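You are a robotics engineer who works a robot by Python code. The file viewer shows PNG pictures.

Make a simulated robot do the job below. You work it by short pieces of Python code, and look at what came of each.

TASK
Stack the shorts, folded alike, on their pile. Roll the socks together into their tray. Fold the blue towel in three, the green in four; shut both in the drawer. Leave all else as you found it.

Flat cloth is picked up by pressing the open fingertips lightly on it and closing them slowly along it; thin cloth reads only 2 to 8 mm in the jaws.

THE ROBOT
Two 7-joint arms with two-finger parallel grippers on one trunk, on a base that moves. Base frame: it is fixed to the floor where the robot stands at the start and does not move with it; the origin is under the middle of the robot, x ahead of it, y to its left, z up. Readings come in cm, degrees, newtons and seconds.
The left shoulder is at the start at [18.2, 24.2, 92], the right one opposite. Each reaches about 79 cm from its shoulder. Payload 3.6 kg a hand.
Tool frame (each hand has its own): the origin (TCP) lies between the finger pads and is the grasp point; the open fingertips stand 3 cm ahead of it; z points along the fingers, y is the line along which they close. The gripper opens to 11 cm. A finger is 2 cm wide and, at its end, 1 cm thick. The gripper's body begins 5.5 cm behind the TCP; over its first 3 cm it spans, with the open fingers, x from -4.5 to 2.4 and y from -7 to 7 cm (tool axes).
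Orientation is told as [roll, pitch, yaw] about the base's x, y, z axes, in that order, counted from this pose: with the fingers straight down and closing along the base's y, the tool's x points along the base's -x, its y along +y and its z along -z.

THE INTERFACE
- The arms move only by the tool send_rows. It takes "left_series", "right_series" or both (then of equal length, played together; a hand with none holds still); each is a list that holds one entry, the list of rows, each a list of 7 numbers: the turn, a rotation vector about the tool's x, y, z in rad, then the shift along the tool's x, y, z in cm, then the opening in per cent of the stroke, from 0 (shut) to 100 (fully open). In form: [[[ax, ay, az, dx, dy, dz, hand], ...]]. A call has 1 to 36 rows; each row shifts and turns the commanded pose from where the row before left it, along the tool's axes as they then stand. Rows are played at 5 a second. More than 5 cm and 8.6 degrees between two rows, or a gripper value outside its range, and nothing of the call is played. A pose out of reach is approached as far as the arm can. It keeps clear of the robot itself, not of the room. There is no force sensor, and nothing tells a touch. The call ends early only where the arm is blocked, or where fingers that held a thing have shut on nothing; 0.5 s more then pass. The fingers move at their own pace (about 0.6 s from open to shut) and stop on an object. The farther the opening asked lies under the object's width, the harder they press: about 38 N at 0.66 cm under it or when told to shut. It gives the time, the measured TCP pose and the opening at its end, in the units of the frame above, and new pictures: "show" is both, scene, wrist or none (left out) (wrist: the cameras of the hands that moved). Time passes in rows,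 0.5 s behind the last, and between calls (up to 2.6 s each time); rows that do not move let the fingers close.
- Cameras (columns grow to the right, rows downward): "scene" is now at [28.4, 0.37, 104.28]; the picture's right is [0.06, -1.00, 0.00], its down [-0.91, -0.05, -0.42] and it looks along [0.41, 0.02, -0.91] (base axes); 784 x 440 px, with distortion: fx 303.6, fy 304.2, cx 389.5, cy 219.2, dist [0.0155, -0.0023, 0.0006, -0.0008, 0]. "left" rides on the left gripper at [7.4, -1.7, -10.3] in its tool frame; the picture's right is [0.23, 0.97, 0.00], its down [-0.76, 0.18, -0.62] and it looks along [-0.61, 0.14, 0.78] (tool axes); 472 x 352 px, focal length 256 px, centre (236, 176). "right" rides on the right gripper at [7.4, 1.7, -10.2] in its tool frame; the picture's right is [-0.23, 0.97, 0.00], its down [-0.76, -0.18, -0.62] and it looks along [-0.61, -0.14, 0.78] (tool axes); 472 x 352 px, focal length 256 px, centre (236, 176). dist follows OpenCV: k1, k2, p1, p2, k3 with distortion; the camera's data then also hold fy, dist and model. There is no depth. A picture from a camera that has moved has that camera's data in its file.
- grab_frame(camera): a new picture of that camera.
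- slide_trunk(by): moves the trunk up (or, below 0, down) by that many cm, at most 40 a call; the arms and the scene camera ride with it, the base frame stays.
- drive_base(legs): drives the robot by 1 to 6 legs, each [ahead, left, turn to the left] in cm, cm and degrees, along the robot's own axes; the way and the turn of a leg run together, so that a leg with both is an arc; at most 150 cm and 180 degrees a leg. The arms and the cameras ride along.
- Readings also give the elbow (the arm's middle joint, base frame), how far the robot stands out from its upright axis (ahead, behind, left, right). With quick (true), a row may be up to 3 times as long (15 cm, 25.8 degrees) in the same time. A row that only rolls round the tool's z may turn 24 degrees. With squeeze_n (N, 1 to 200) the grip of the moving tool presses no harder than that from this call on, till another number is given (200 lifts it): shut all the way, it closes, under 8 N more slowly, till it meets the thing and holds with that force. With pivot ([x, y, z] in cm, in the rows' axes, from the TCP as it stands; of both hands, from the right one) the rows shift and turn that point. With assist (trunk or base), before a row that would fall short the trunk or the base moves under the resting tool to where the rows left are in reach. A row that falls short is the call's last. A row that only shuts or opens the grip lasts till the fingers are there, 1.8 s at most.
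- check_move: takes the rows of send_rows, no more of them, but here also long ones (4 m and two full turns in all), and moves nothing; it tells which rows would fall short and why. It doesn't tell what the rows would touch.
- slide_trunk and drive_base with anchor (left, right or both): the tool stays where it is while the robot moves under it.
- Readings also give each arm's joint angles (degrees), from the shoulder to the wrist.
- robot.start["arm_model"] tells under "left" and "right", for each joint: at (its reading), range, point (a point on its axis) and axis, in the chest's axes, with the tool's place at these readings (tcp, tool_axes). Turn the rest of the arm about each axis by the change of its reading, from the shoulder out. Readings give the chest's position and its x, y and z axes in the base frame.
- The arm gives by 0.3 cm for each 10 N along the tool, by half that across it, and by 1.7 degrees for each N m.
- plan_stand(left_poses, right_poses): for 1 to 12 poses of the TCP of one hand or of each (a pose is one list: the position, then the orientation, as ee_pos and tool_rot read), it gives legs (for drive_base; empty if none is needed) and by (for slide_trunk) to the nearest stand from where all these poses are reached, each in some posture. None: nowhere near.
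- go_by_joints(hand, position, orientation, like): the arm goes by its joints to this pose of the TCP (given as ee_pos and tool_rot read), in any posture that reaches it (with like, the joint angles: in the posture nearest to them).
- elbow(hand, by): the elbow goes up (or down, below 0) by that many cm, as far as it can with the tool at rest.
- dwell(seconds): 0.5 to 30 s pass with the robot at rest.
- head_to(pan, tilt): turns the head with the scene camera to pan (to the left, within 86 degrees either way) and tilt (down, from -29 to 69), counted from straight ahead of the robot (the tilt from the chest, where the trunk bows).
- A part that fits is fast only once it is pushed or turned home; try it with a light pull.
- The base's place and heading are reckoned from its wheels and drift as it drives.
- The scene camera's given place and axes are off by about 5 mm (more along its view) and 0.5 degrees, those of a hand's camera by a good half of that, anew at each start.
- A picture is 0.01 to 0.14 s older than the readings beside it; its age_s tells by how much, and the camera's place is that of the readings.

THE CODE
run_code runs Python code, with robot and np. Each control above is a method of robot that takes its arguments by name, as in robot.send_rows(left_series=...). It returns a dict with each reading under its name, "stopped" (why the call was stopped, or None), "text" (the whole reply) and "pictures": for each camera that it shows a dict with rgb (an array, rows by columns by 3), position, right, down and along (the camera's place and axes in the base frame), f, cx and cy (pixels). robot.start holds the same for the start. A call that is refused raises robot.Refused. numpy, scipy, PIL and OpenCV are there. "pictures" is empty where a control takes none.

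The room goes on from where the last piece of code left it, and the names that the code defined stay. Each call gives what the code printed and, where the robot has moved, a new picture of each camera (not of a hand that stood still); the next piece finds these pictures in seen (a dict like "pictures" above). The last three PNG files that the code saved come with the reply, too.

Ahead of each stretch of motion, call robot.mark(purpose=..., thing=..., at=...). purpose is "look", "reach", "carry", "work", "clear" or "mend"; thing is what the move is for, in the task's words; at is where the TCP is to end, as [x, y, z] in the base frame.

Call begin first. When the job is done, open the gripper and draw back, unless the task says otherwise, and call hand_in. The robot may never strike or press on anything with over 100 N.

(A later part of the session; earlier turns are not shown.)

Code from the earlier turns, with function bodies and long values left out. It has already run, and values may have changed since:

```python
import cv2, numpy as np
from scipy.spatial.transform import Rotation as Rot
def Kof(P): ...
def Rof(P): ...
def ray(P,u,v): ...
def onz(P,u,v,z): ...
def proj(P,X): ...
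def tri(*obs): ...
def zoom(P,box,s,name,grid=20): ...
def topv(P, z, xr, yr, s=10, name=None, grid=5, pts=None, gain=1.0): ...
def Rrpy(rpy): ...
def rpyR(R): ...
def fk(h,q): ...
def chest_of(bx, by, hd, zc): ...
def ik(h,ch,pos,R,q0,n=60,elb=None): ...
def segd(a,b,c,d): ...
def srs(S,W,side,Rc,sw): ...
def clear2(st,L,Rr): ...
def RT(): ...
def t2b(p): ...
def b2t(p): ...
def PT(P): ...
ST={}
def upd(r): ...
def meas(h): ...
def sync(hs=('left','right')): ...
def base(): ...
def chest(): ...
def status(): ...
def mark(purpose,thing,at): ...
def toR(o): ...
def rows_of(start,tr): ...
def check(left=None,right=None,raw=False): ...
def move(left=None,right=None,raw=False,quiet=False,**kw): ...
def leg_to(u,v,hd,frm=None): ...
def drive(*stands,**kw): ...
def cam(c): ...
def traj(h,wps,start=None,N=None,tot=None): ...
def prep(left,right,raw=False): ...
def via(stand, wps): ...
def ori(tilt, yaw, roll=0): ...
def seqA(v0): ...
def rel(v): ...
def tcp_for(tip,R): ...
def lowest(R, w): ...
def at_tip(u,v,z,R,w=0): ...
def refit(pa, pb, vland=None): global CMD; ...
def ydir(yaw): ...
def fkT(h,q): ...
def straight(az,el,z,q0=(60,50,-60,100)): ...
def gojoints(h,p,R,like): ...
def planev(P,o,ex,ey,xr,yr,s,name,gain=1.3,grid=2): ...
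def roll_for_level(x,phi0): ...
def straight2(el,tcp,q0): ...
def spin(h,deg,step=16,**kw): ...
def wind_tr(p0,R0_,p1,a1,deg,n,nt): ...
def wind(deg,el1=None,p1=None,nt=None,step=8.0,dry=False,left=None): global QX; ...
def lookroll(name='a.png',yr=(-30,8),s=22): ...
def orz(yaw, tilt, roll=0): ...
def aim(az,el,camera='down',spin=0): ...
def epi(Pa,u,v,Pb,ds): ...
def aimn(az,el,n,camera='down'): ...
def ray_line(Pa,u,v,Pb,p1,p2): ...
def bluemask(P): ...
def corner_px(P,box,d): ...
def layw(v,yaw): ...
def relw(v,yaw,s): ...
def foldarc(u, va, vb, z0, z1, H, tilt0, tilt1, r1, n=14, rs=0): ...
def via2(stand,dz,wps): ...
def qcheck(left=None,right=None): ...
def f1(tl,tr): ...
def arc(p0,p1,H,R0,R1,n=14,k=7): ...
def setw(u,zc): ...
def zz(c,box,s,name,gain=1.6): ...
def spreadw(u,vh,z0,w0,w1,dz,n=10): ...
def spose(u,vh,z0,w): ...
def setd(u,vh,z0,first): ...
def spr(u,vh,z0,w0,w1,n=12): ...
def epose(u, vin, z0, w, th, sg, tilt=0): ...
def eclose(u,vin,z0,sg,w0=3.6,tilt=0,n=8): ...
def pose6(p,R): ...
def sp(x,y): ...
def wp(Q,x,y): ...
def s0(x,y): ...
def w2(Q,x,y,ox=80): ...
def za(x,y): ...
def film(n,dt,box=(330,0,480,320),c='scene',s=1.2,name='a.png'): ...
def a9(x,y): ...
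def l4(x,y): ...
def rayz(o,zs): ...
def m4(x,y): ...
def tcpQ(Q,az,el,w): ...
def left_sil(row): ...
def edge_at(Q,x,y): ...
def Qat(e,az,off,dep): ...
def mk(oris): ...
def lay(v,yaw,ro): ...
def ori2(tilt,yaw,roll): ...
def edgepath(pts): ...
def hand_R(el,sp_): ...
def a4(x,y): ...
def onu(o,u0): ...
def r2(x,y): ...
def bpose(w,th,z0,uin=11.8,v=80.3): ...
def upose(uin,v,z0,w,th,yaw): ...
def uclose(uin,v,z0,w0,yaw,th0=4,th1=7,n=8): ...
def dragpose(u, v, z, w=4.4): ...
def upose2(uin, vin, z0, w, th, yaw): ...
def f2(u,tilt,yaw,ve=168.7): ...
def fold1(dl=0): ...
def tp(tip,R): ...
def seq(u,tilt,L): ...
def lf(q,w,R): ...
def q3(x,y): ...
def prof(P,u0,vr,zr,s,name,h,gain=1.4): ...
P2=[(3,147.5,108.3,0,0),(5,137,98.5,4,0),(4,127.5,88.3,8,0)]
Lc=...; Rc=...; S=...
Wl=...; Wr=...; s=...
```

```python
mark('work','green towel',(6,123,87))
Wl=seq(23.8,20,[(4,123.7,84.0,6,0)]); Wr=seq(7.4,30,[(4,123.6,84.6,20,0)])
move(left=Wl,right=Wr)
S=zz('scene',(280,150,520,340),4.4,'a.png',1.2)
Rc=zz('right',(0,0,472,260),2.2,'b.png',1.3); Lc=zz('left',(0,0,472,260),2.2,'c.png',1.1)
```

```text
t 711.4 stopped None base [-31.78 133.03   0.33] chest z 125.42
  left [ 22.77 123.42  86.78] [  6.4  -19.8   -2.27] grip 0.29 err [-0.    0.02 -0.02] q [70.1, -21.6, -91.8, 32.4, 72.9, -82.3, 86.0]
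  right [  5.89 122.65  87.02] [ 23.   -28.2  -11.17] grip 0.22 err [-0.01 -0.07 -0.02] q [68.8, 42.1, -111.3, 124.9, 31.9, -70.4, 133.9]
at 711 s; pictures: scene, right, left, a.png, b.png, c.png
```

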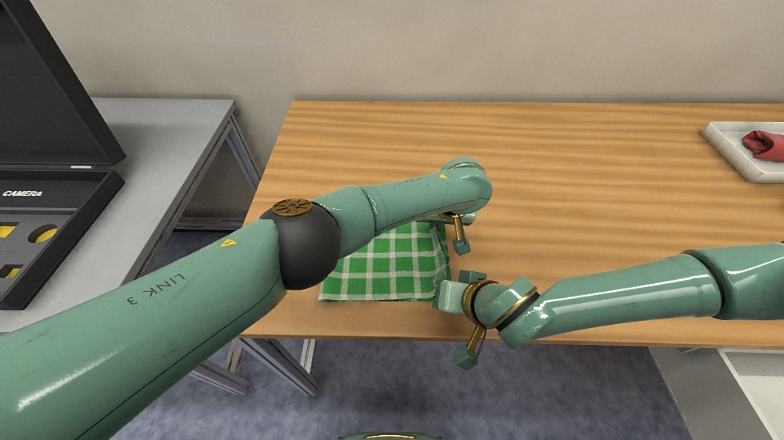

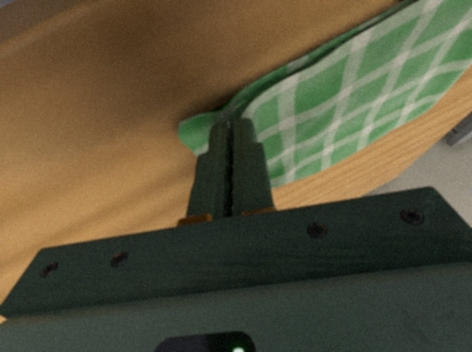

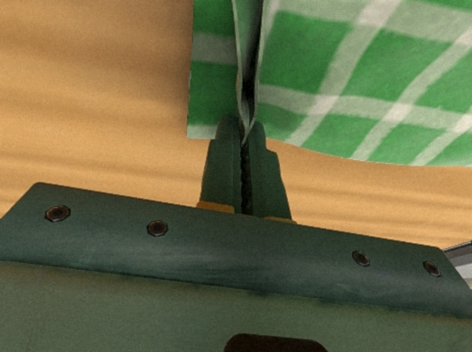

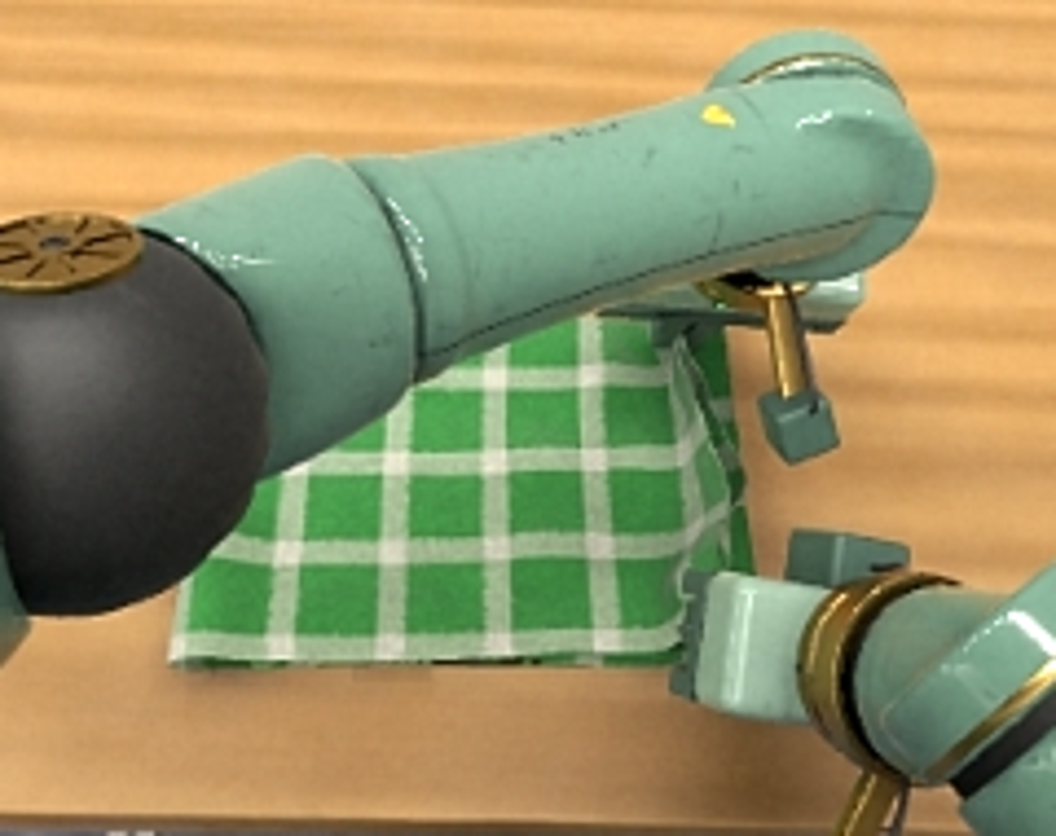

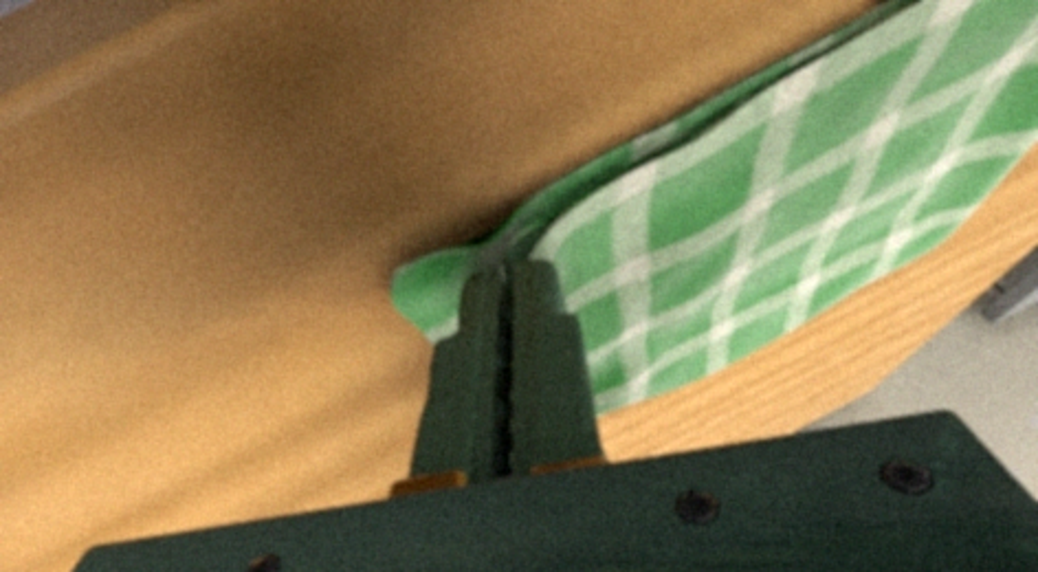

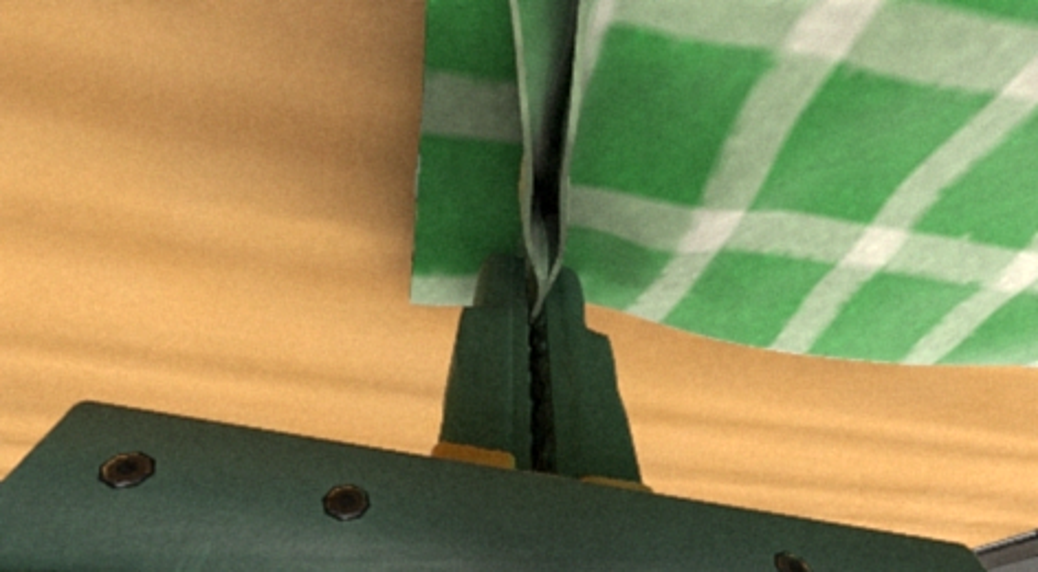

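```python
mark('clear','green towel',(4,114,96))
Wl=seq(23.8,20,[(3,122.6,84.0,4,22),(4,119.3,84.6,-6,24),(3,119.5,90,-8,28),(3,126,96,-8,30)])
Wr=seq(7.4,30,[(3,122.6,84.4,20,22),(4,119.0,85.1,18,24),(3,115,90,12,28),(3,110,95,6,30)])
s=qcheck(left=Wl,right=Wr); print(s[:250])
if 'every row' in s:
    move(left=Wl,right=Wr)
    S=zz('scene',(280,150,520,340),4.4,'a.png',1.2)
    Rc=zz('right',(0,0,472,260),2.2,'b.png',1.2); Lc=cam('left')
    topv(S,82.8,(0,35),(112,158),s=22,name='c.png',grid=5,gain=1.2)
```

```text
every row is in reach
t 714.5 stopped None base [-31.79 133.04   0.33] chest z 125.42
  left [ 22.72 126.38  98.77] [ -8.5  -20.     2.83] grip 3.28 err [-0.05 -0.01 -0.02] q [79.6, 1.2, -84.0, 72.7, 83.6, -91.5, 100.9]
  right [  5.82 109.73  97.58] [  7.1  -29.9   -3.37] grip 3.31 err [-0.08  0.   -0.  ] q [90.6, 66.3, -114.3, 142.1, 56.2, -78.0, 114.2]
at 714 s; pictures: scene, right, left, a.png, b.png, c.png
```

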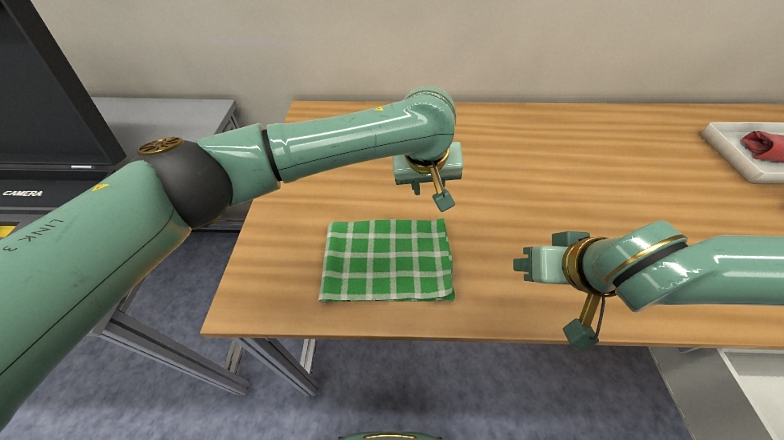

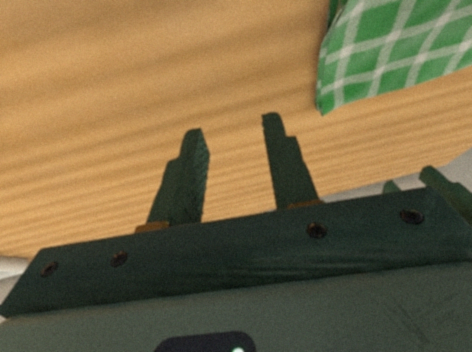

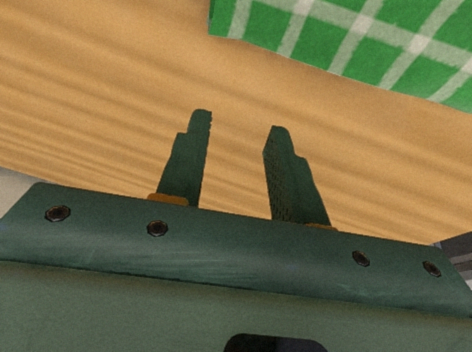

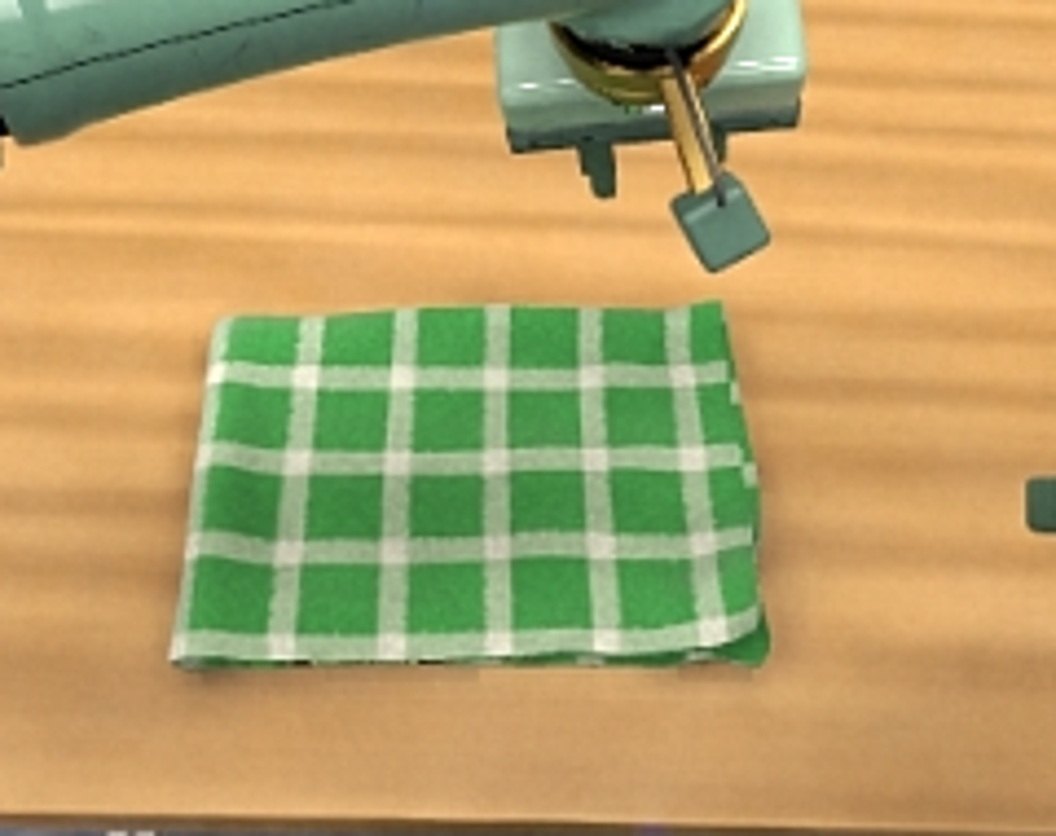

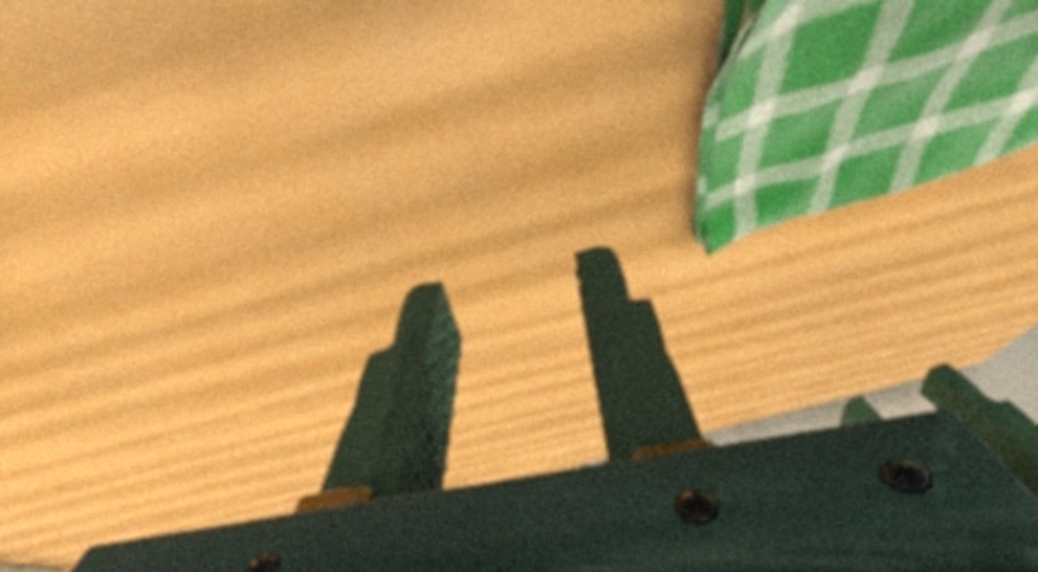

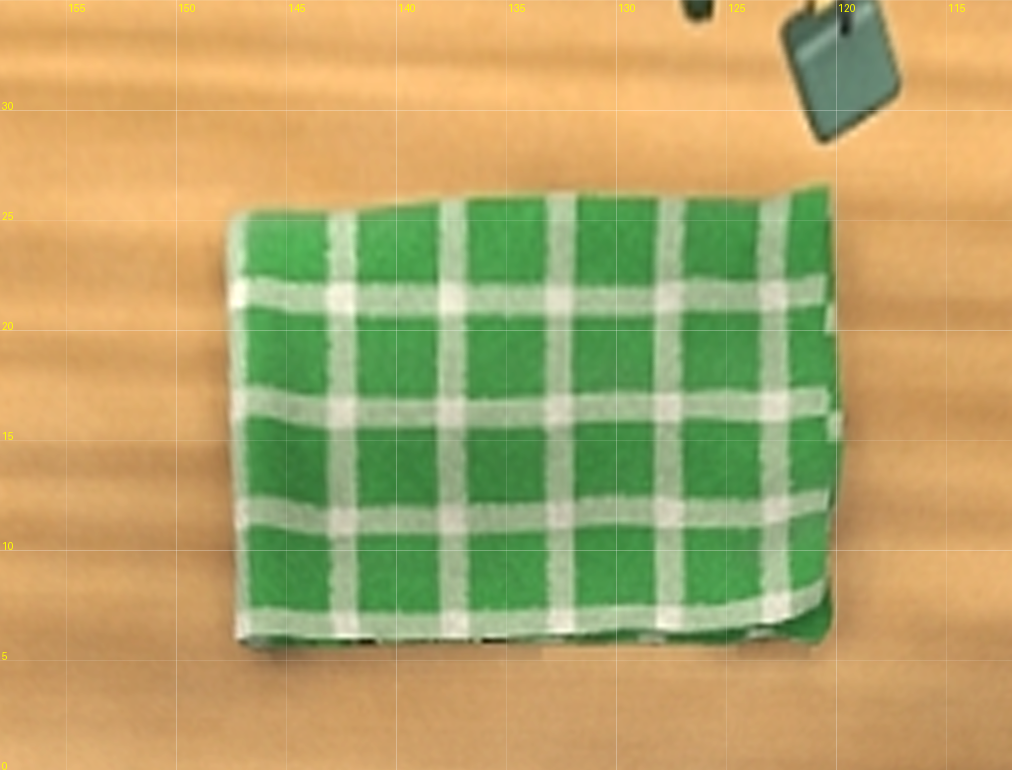

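```python
UG=15.6
p,R,g_=epose(UG,145.3,89.0,4.4,6,1)
mark('reach','green towel',epose(UG,145.3,85.7,4.4,6,1)[0])
Wl=[(5,(17,150,106),ori(20,-15,-8),30),(7,(2,168,112),ori(25,-30,0),30)]
Wr=[(5,(11,122,98),ori(18,0,0),36),(7,p,R,g_)]
s=qcheck(left=Wl,right=Wr); print(s[:300])
if 'every row' in s:
    move(left=Wl,right=Wr)
    Rc=zz('right',(0,0,472,260),2.2,'b.png',1.2)
    topv(Rc,83.3,(2,30),(135,158),s=30,name='c.png',grid=2,gain=1.2); print(Rc['position'])
```

```text
left hand would fall short: row 15 (row 15: joint 4 at its end (1 is at the shoulder); short by 1.4 cm and 1.0 degrees | right hand would fall short: row 15 (row 15: joint 2 at its end (1 is at the shoulder); short by 2.3 cm and 1.0 degrees
at 714 s; pictures: scene
```

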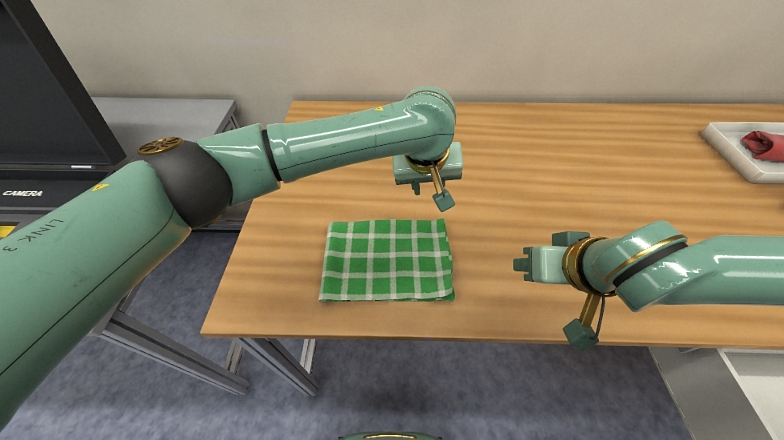

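```python
Wl=[(5,(18,150,106),ori(18,-15,-8),30),(7,(7,168,110),ori(15,-30,0),30)]
for t in(8,12,16,20):
    u=UG-3*np.sin(np.radians(t))
    p,R,g_=epose(u,145.3,89.0,4.4,5,1,t); p2,R2,_=epose(u,145.3,85.7,4.4,5,1,t)
    Wr=[(5,(11,122,98),ori(18,0,0),36),(7,p,R,g_),(3,p2,R2,g_)]
    print(t,qcheck(left=Wl,right=Wr)[:300])
```

```text
8 right hand would fall short: row 15, 16, 17, 18, 19 (row 15: joint 2 at its end (1 is at the shoulder); short by 0.4 cm and 0.0 degrees
12 right hand would fall short: row 17, 18, 19 (row 17: joint 2 at its end (1 is at the shoulder); short by 0.6 cm and 0.0 degrees
16 every row is in reach
20 every row is in reach
at 714 s; pictures: scene
```

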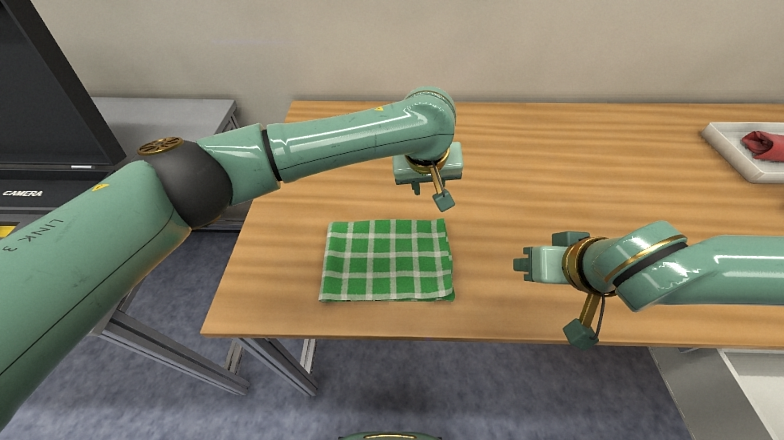

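```python
TG=18; ug=UG-3*np.sin(np.radians(TG))
p,R,g_=epose(ug,145.3,89.2,4.4,5,1,TG)
Wr=[(5,(11,122,98),ori(18,0,0),36),(7,p,R,g_)]
move(left=Wl,right=Wr)
Rc=zz('right',(0,0,472,260),2.2,'b.png',1.2)
topv(Rc,83.3,(2,30),(135,158),s=30,name='c.png',grid=2,gain=1.2); print(Rc['position'])
```

```text
t 718.1 stopped None base [-31.78 133.03   0.23] chest z 125.47
  left [  6.94 167.96 110.03] [  7.8  -12.9  -30.97] grip 3.28 err [-0.06 -0.04  0.03] q [85.1, 81.4, -72.2, 130.8, 115.5, -105.1, 51.9]
  right [ 14.64 147.73  89.07] [ -5.1  -17.7    1.73] grip 4.25 err [-0.03 -0.03  0.06] q [78.8, -22.1, -108.0, 52.4, 90.8, -87.3, 108.4]
[  4.51 150.12  96.41]
at 718 s; pictures: scene, right, left, b.png, c.png
```

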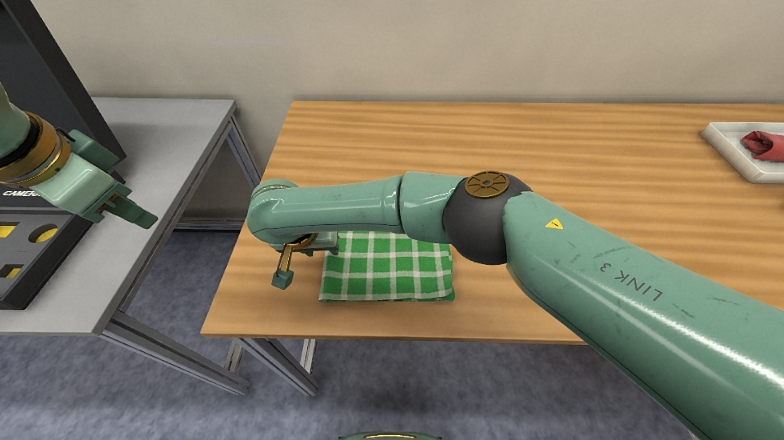

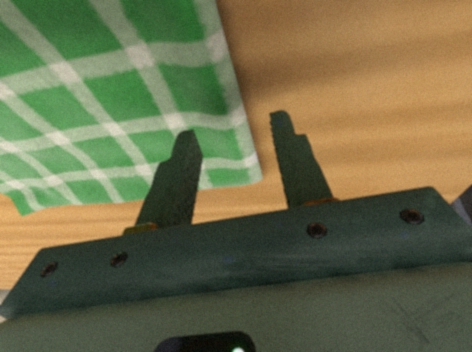

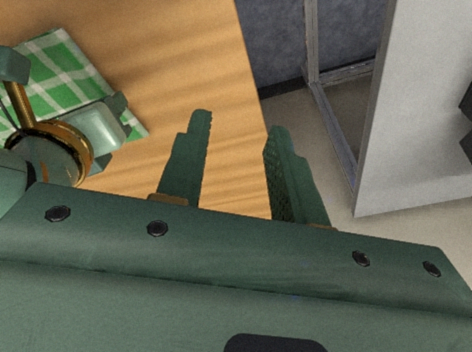

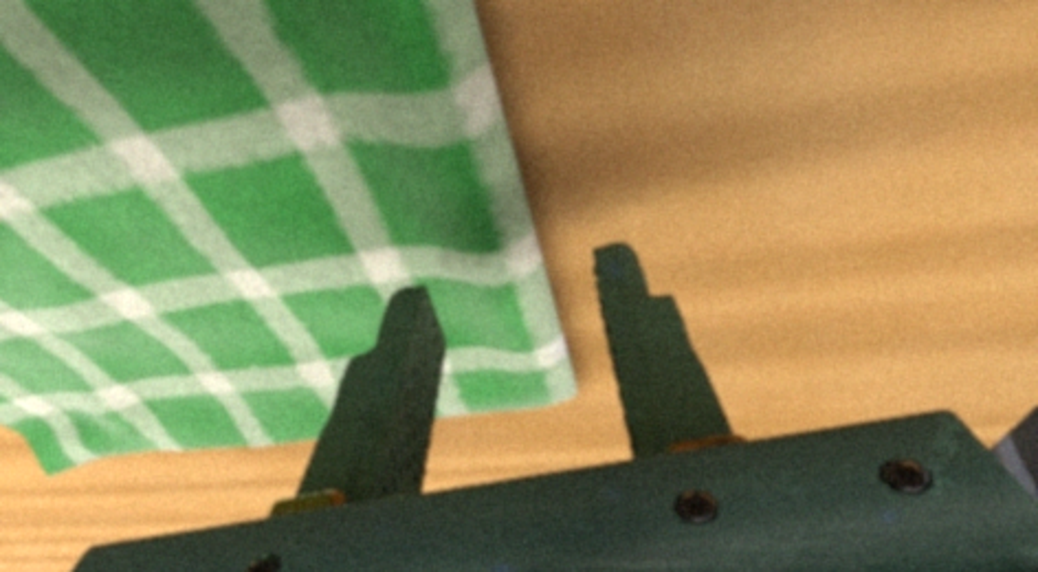

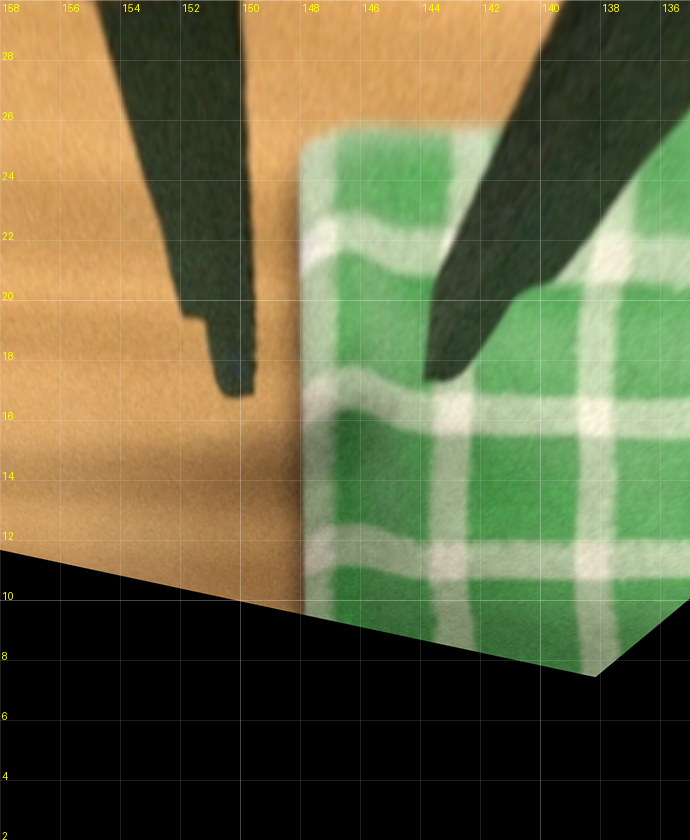

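```python
vin=145.1; z0=85.9
W=[(2,*epose(ug,vin,87.3,4.0,6,1,TG)),(2,*epose(ug,vin,z0,4.0,6,1,TG))]
for w,th,z in((3.1,6.5,z0),(2.2,7,z0),(1.3,7,z0+0.05),(0.5,6,z0+0.1)):
    p,R,g_=epose(ug,vin,z,w,th,1,TG); W.append((2,p,R,g_ if w>0.6 else 0))
W.append((2,None,None,0))
s=qcheck(right=W); print(s[:300])
if 'every row' in s:
    move(right=W)
    Rc=zz('right',(100,0,380,210),3.7,'b.png',1.4)
```

```text
every row is in reach
t 721.1 stopped None base [-31.79 133.04   0.33] chest z 125.37
  left [  6.91 168.02 109.98] [  7.7  -12.9  -30.87] grip 3.28 err [-0.09  0.02 -0.02] q [85.2, 81.4, -72.2, 130.7, 115.7, -105.3, 52.0]
  right [ 14.66 145.77  86.15] [ -6.4  -18.2    1.93] grip 0.29 err [-0.01  0.11  0.18] q [73.4, -18.9, -105.3, 53.6, 83.4, -88.7, 108.6]
at 721 s; pictures: scene, right, b.png
```

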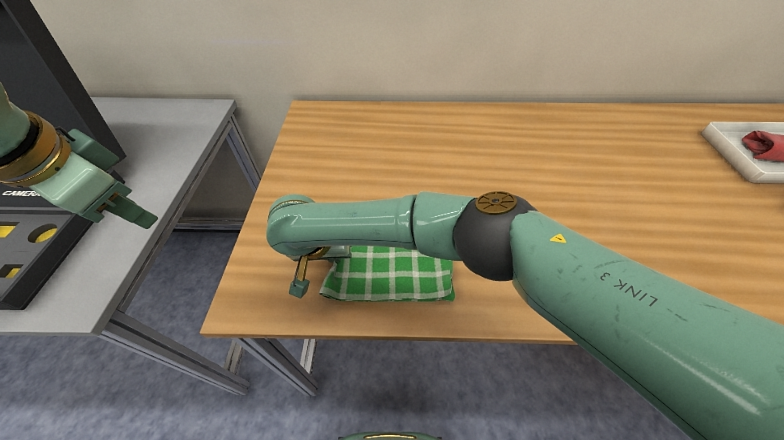

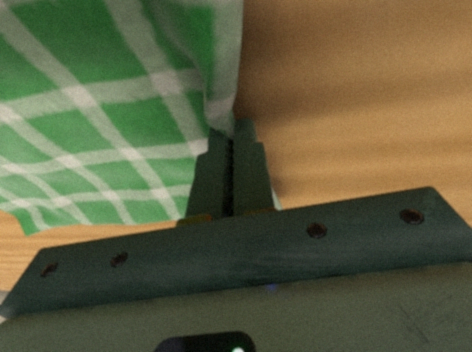

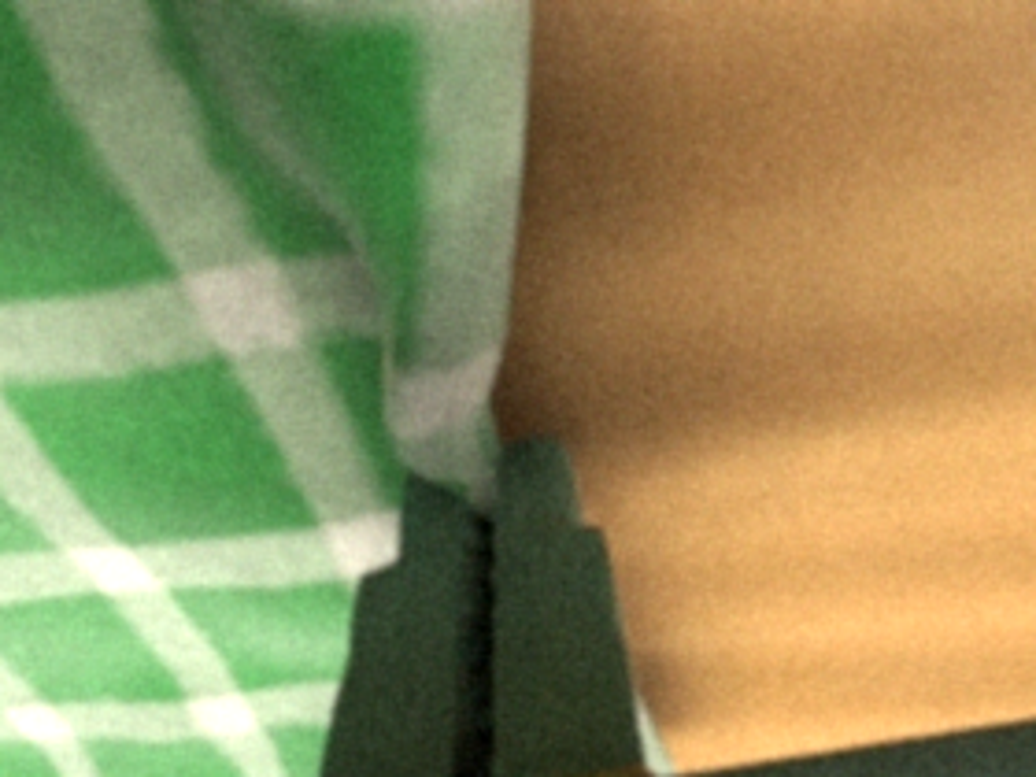

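```python
r=upd(robot.send_rows(right_series=[[[0,0,0,0,0,0,0]]*3],squeeze_n=3)); print(ST['right_grip_width'],r['stopped'])
Lc=zz('left',(0,20,200,180),5,'c.png',1.3)
S=zz('scene',(305,235,385,310),12,'a.png',1.3)
```

```text
0.32 None
at 722 s; pictures: scene, c.png, a.png
```

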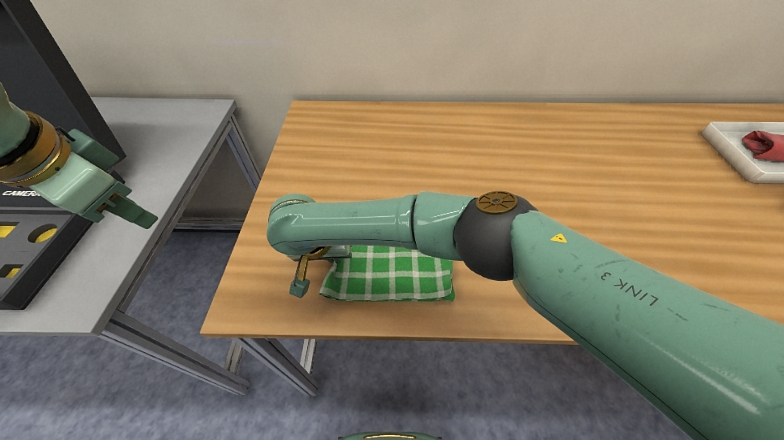

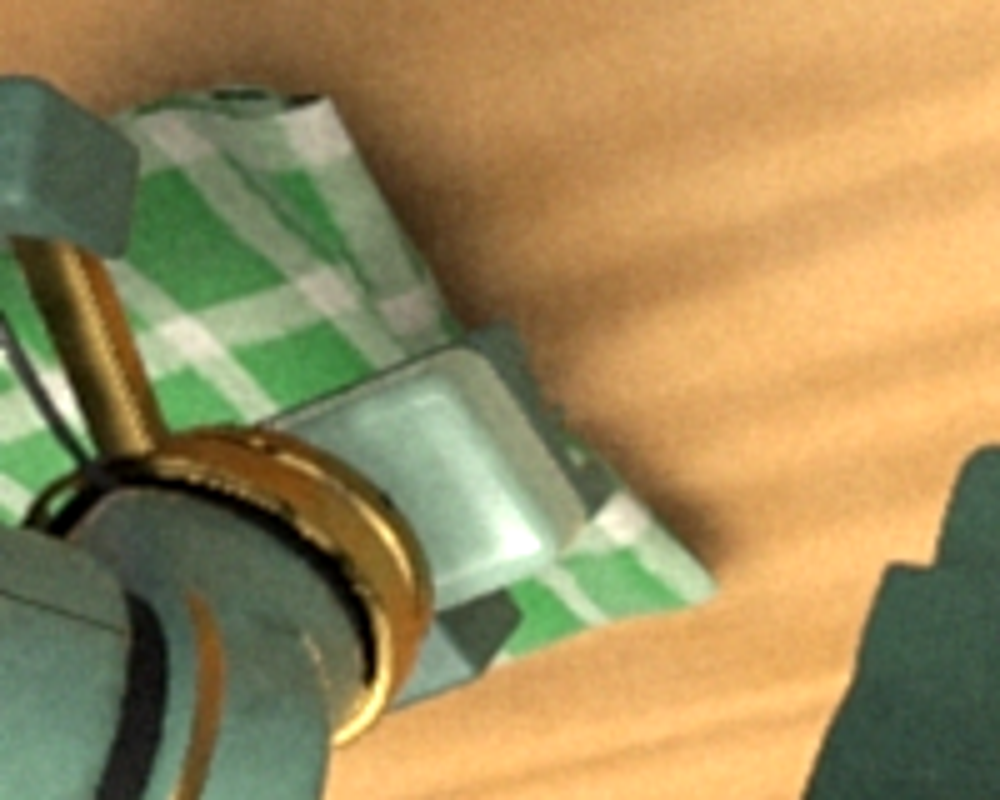

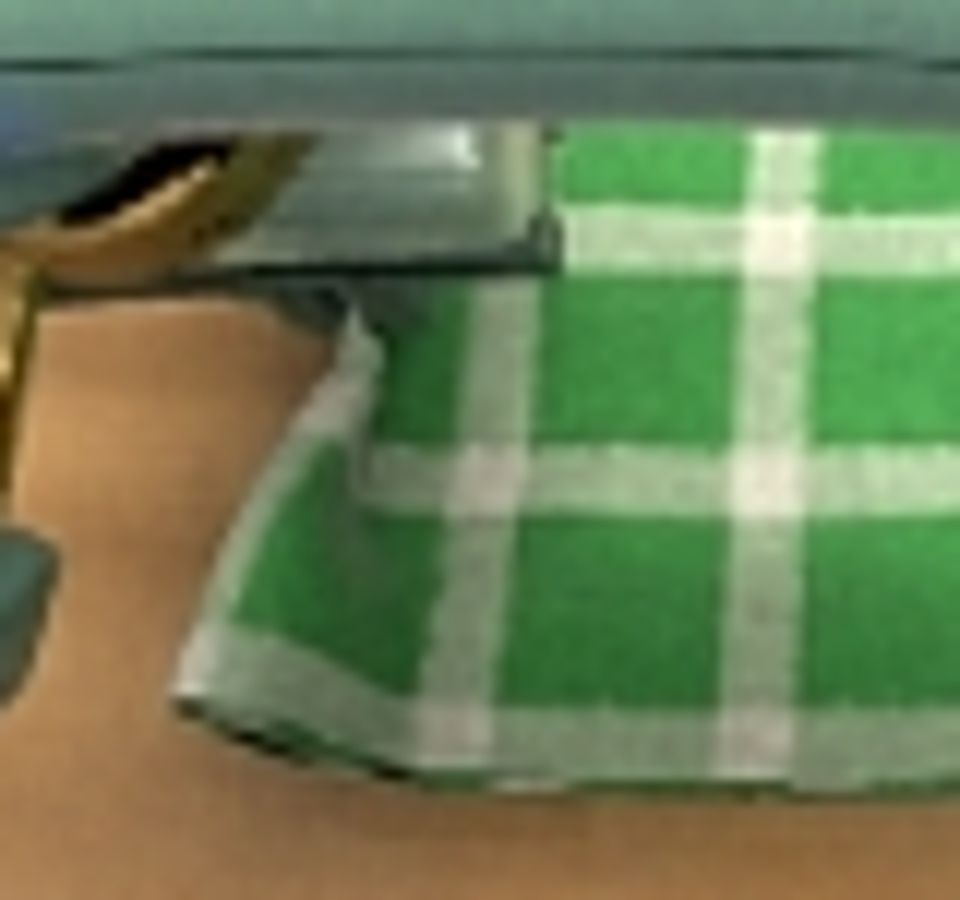

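```python
vin=143.5
mark('mend','green towel',epose(ug,vin,85.8,0.5,6,1,TG)[0])
W=[(2,*epose(ug,145.0,87.0,3.5,5,1,TG)),(2,*epose(ug,vin,87.2,5.8,3,1,TG))]
s=qcheck(right=W); print(s[:300])
if 'every row' in s:
    move(right=W,squeeze_n=200)
    Rc=zz('right',(100,0,380,210),3.7,'b.png',1.4)
    topv(Rc,83.3,(2,30),(135,158),s=30,name='c.png',grid=2,gain=1.2)
```

```text
every row is in reach
t 723.0 stopped None base [-31.78 133.03   0.33] chest z 125.37
  left [  6.93 168.   109.98] [  7.7  -12.9  -30.87] grip 3.28 err [-0.07  0.   -0.02] q [85.2, 81.4, -72.2, 130.7, 115.7, -105.3, 52.0]
  right [ 14.66 146.6   87.1 ] [ -3.3  -17.8    1.03] grip 5.83 err [-0.01  0.04  0.05] q [74.1, -18.0, -103.7, 55.6, 83.2, -87.4, 108.7]
at 723 s; pictures: scene, right, b.png, c.png
```

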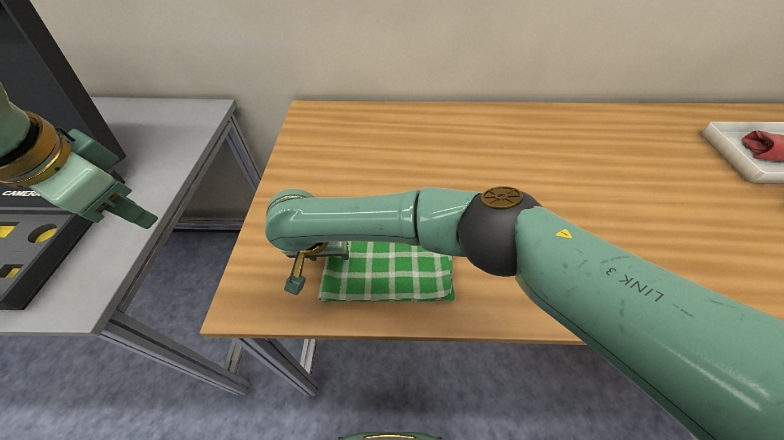

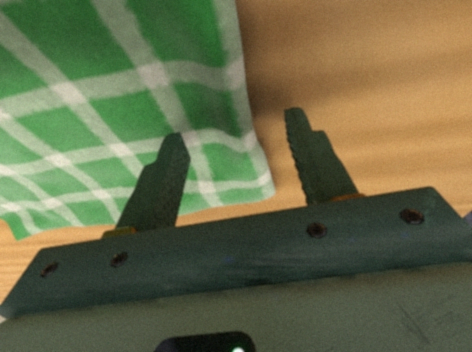

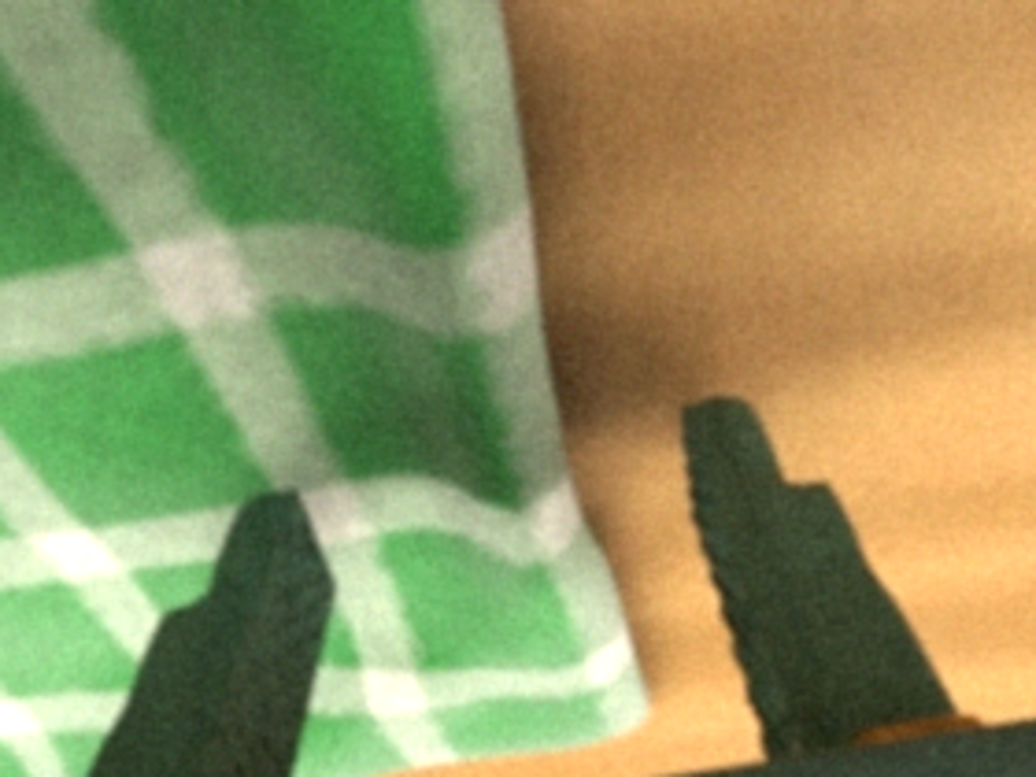

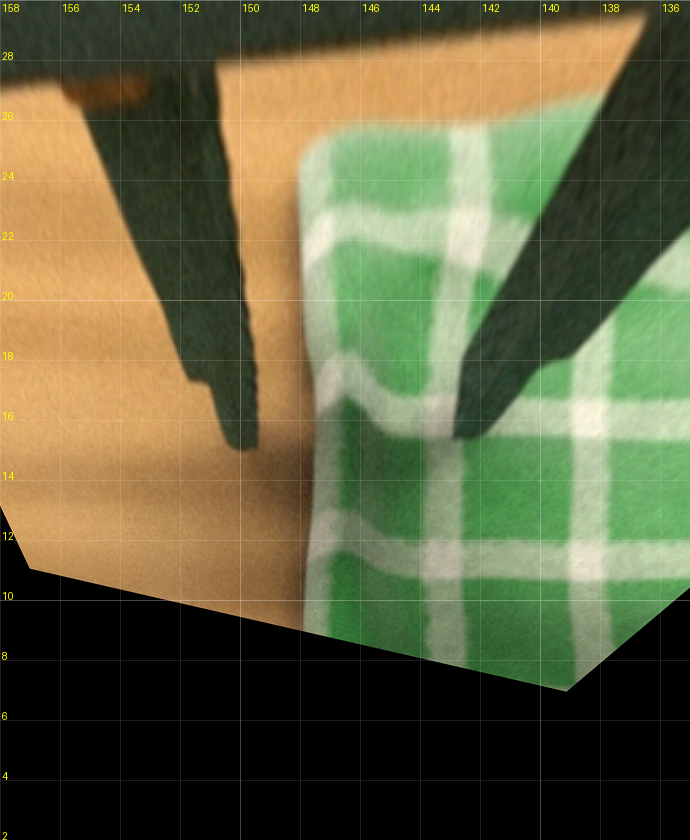

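```python
vin=143.4; z0=85.8
W=[(3,*epose(ug,vin,z0,5.6,3.2,1,TG))]
for w,th,z in((4.4,4,z0),(3.2,5,z0),(2.2,6,z0),(1.3,6,z0+0.05),(0.5,6,z0+0.1)):
    p,R,g_=epose(ug,vin,z,w,th,1,TG); W.append((2,p,R,g_ if w>0.6 else 0))
W.append((2,None,None,0))
s=qcheck(right=W); print(s[:300])
if 'every row' in s:
    move(right=W)
    Rc=zz('right',(100,0,380,210),3.7,'b.png',1.4)
    S=zz('scene',(305,235,385,310),12,'a.png',1.3)
```

```text
every row is in reach
t 726.1 stopped None base [-31.79 133.04   0.33] chest z 125.37
  left [  6.9  168.02 109.99] [  7.7  -12.9  -30.87] grip 3.28 err [-0.1   0.02 -0.01] q [85.2, 81.4, -72.2, 130.7, 115.7, -105.3, 52.0]
  right [ 14.62 144.1   86.06] [ -5.9  -18.     2.03] grip 0.65 err [-0.05  0.14  0.19] q [73.7, -14.7, -104.8, 59.5, 82.5, -89.2, 110.1]
at 726 s; pictures: scene, right, b.png, a.png
```

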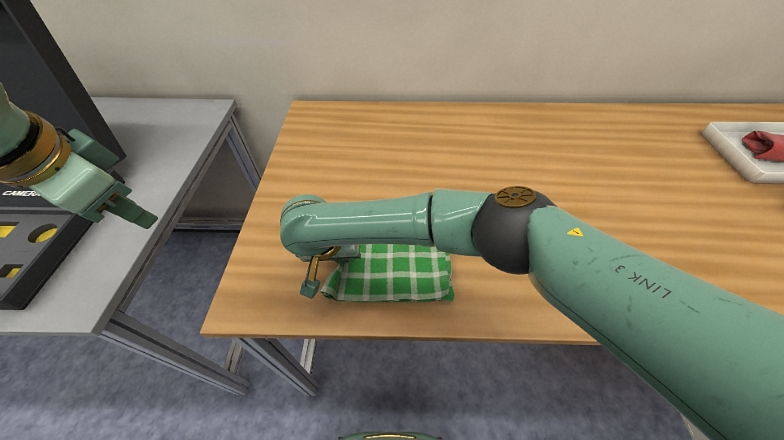

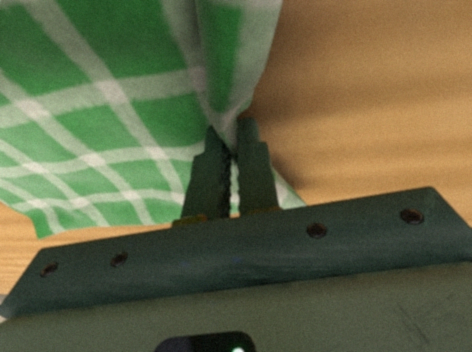

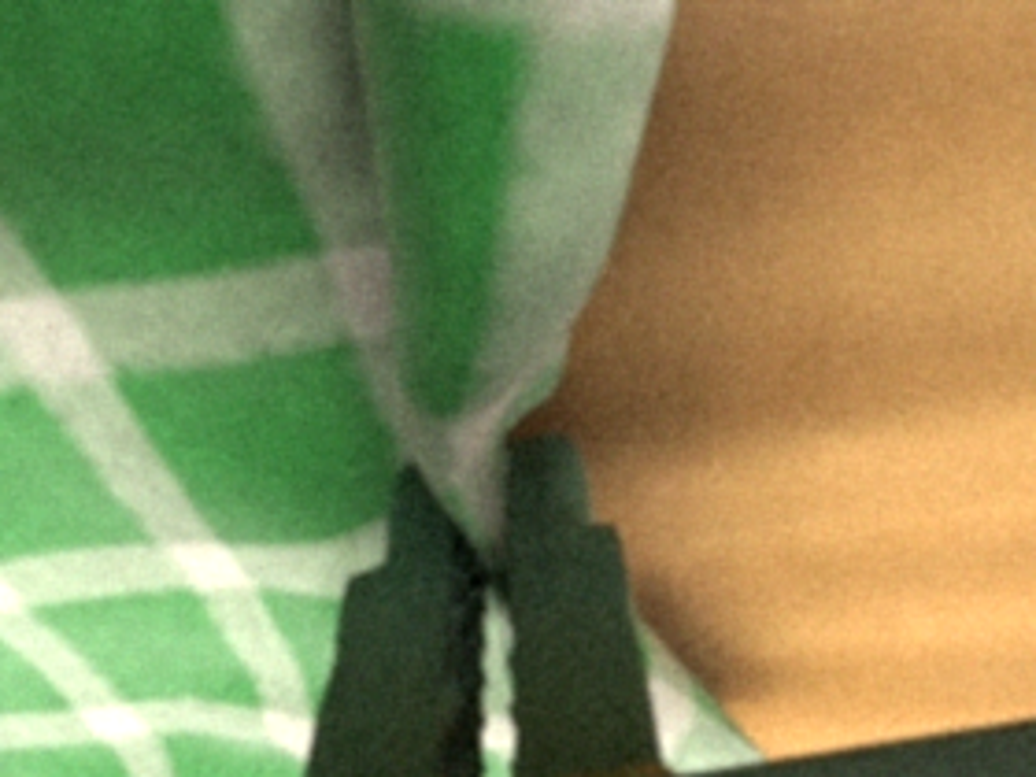

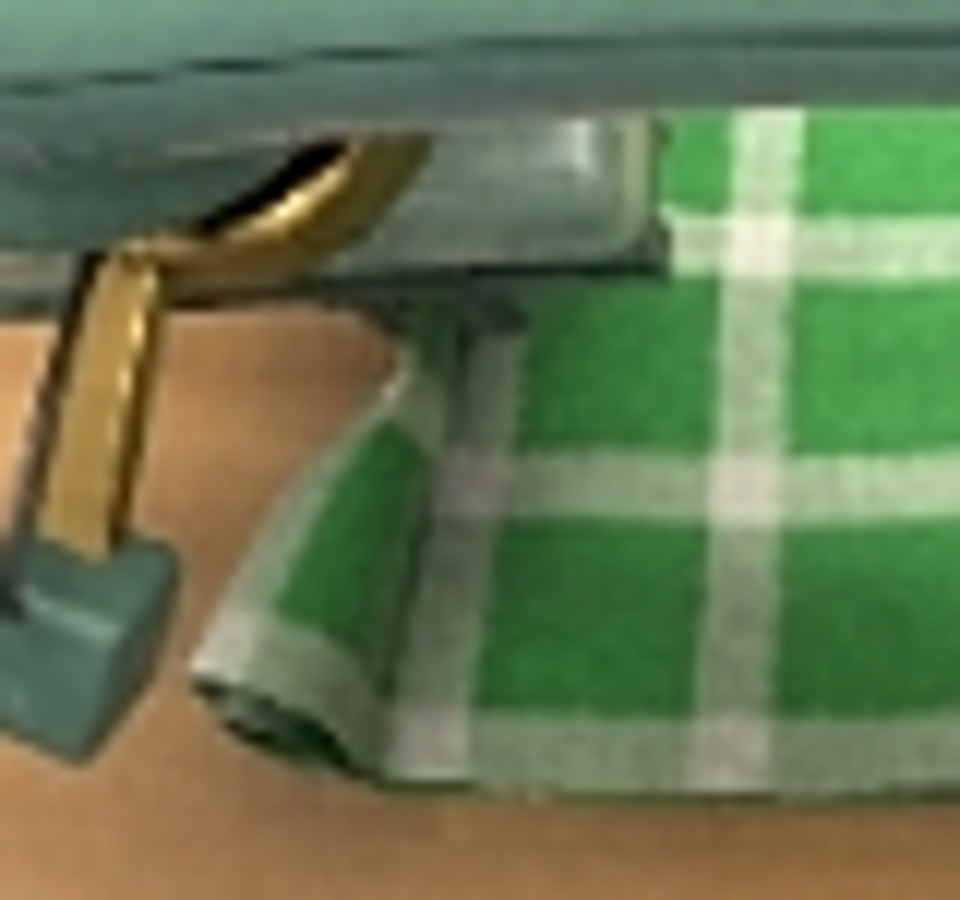

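```python
mark('carry','green towel',(10,112,115))
def Rc_(psi,lam=0): return Rot.from_euler('y',-lam,degrees=True).as_matrix()@Rot.from_euler('z',psi,degrees=True).as_matrix()@ori(TG,0,0)
W=[(3,(14.6,142.5,90.5),ori(TG,0,-10),0),(5,(14.4,131,103),ori(TG,0,-6),0),(4,(14,122,112.5),Rc_(0),0)]
s=qcheck(right=W); print(s[:300])
W2=W+[(14,(11,112,115),Rc_(-90),0)]
s2=qcheck(right=W2); print(s2[:300])
if 'every row' in s:
    move(right=W)
    S=zz('scene',(300,60,620,340),3.2,'a.png',1.2); Lc=zz('left',(0,0,260,260),3.5,'c.png',1.2)
```

```text
every row is in reach
every row is in reach
t 729.0 stopped None base [-31.78 133.03   0.33] chest z 125.41
  left [  6.91 167.99 109.98] [  7.7  -12.9  -30.87] grip 3.28 err [-0.09 -0.01 -0.02] q [85.1, 81.4, -72.2, 130.7, 115.6, -105.2, 52.0]
  right [ 14.04 121.98 112.53] [  0.1  -17.7    0.13] grip 0.36 err [ 0.04 -0.02  0.03] q [105.5, 34.1, -91.4, 115.1, 115.5, -106.0, 115.0]
at 730 s; pictures: scene, right, a.png, c.png
```

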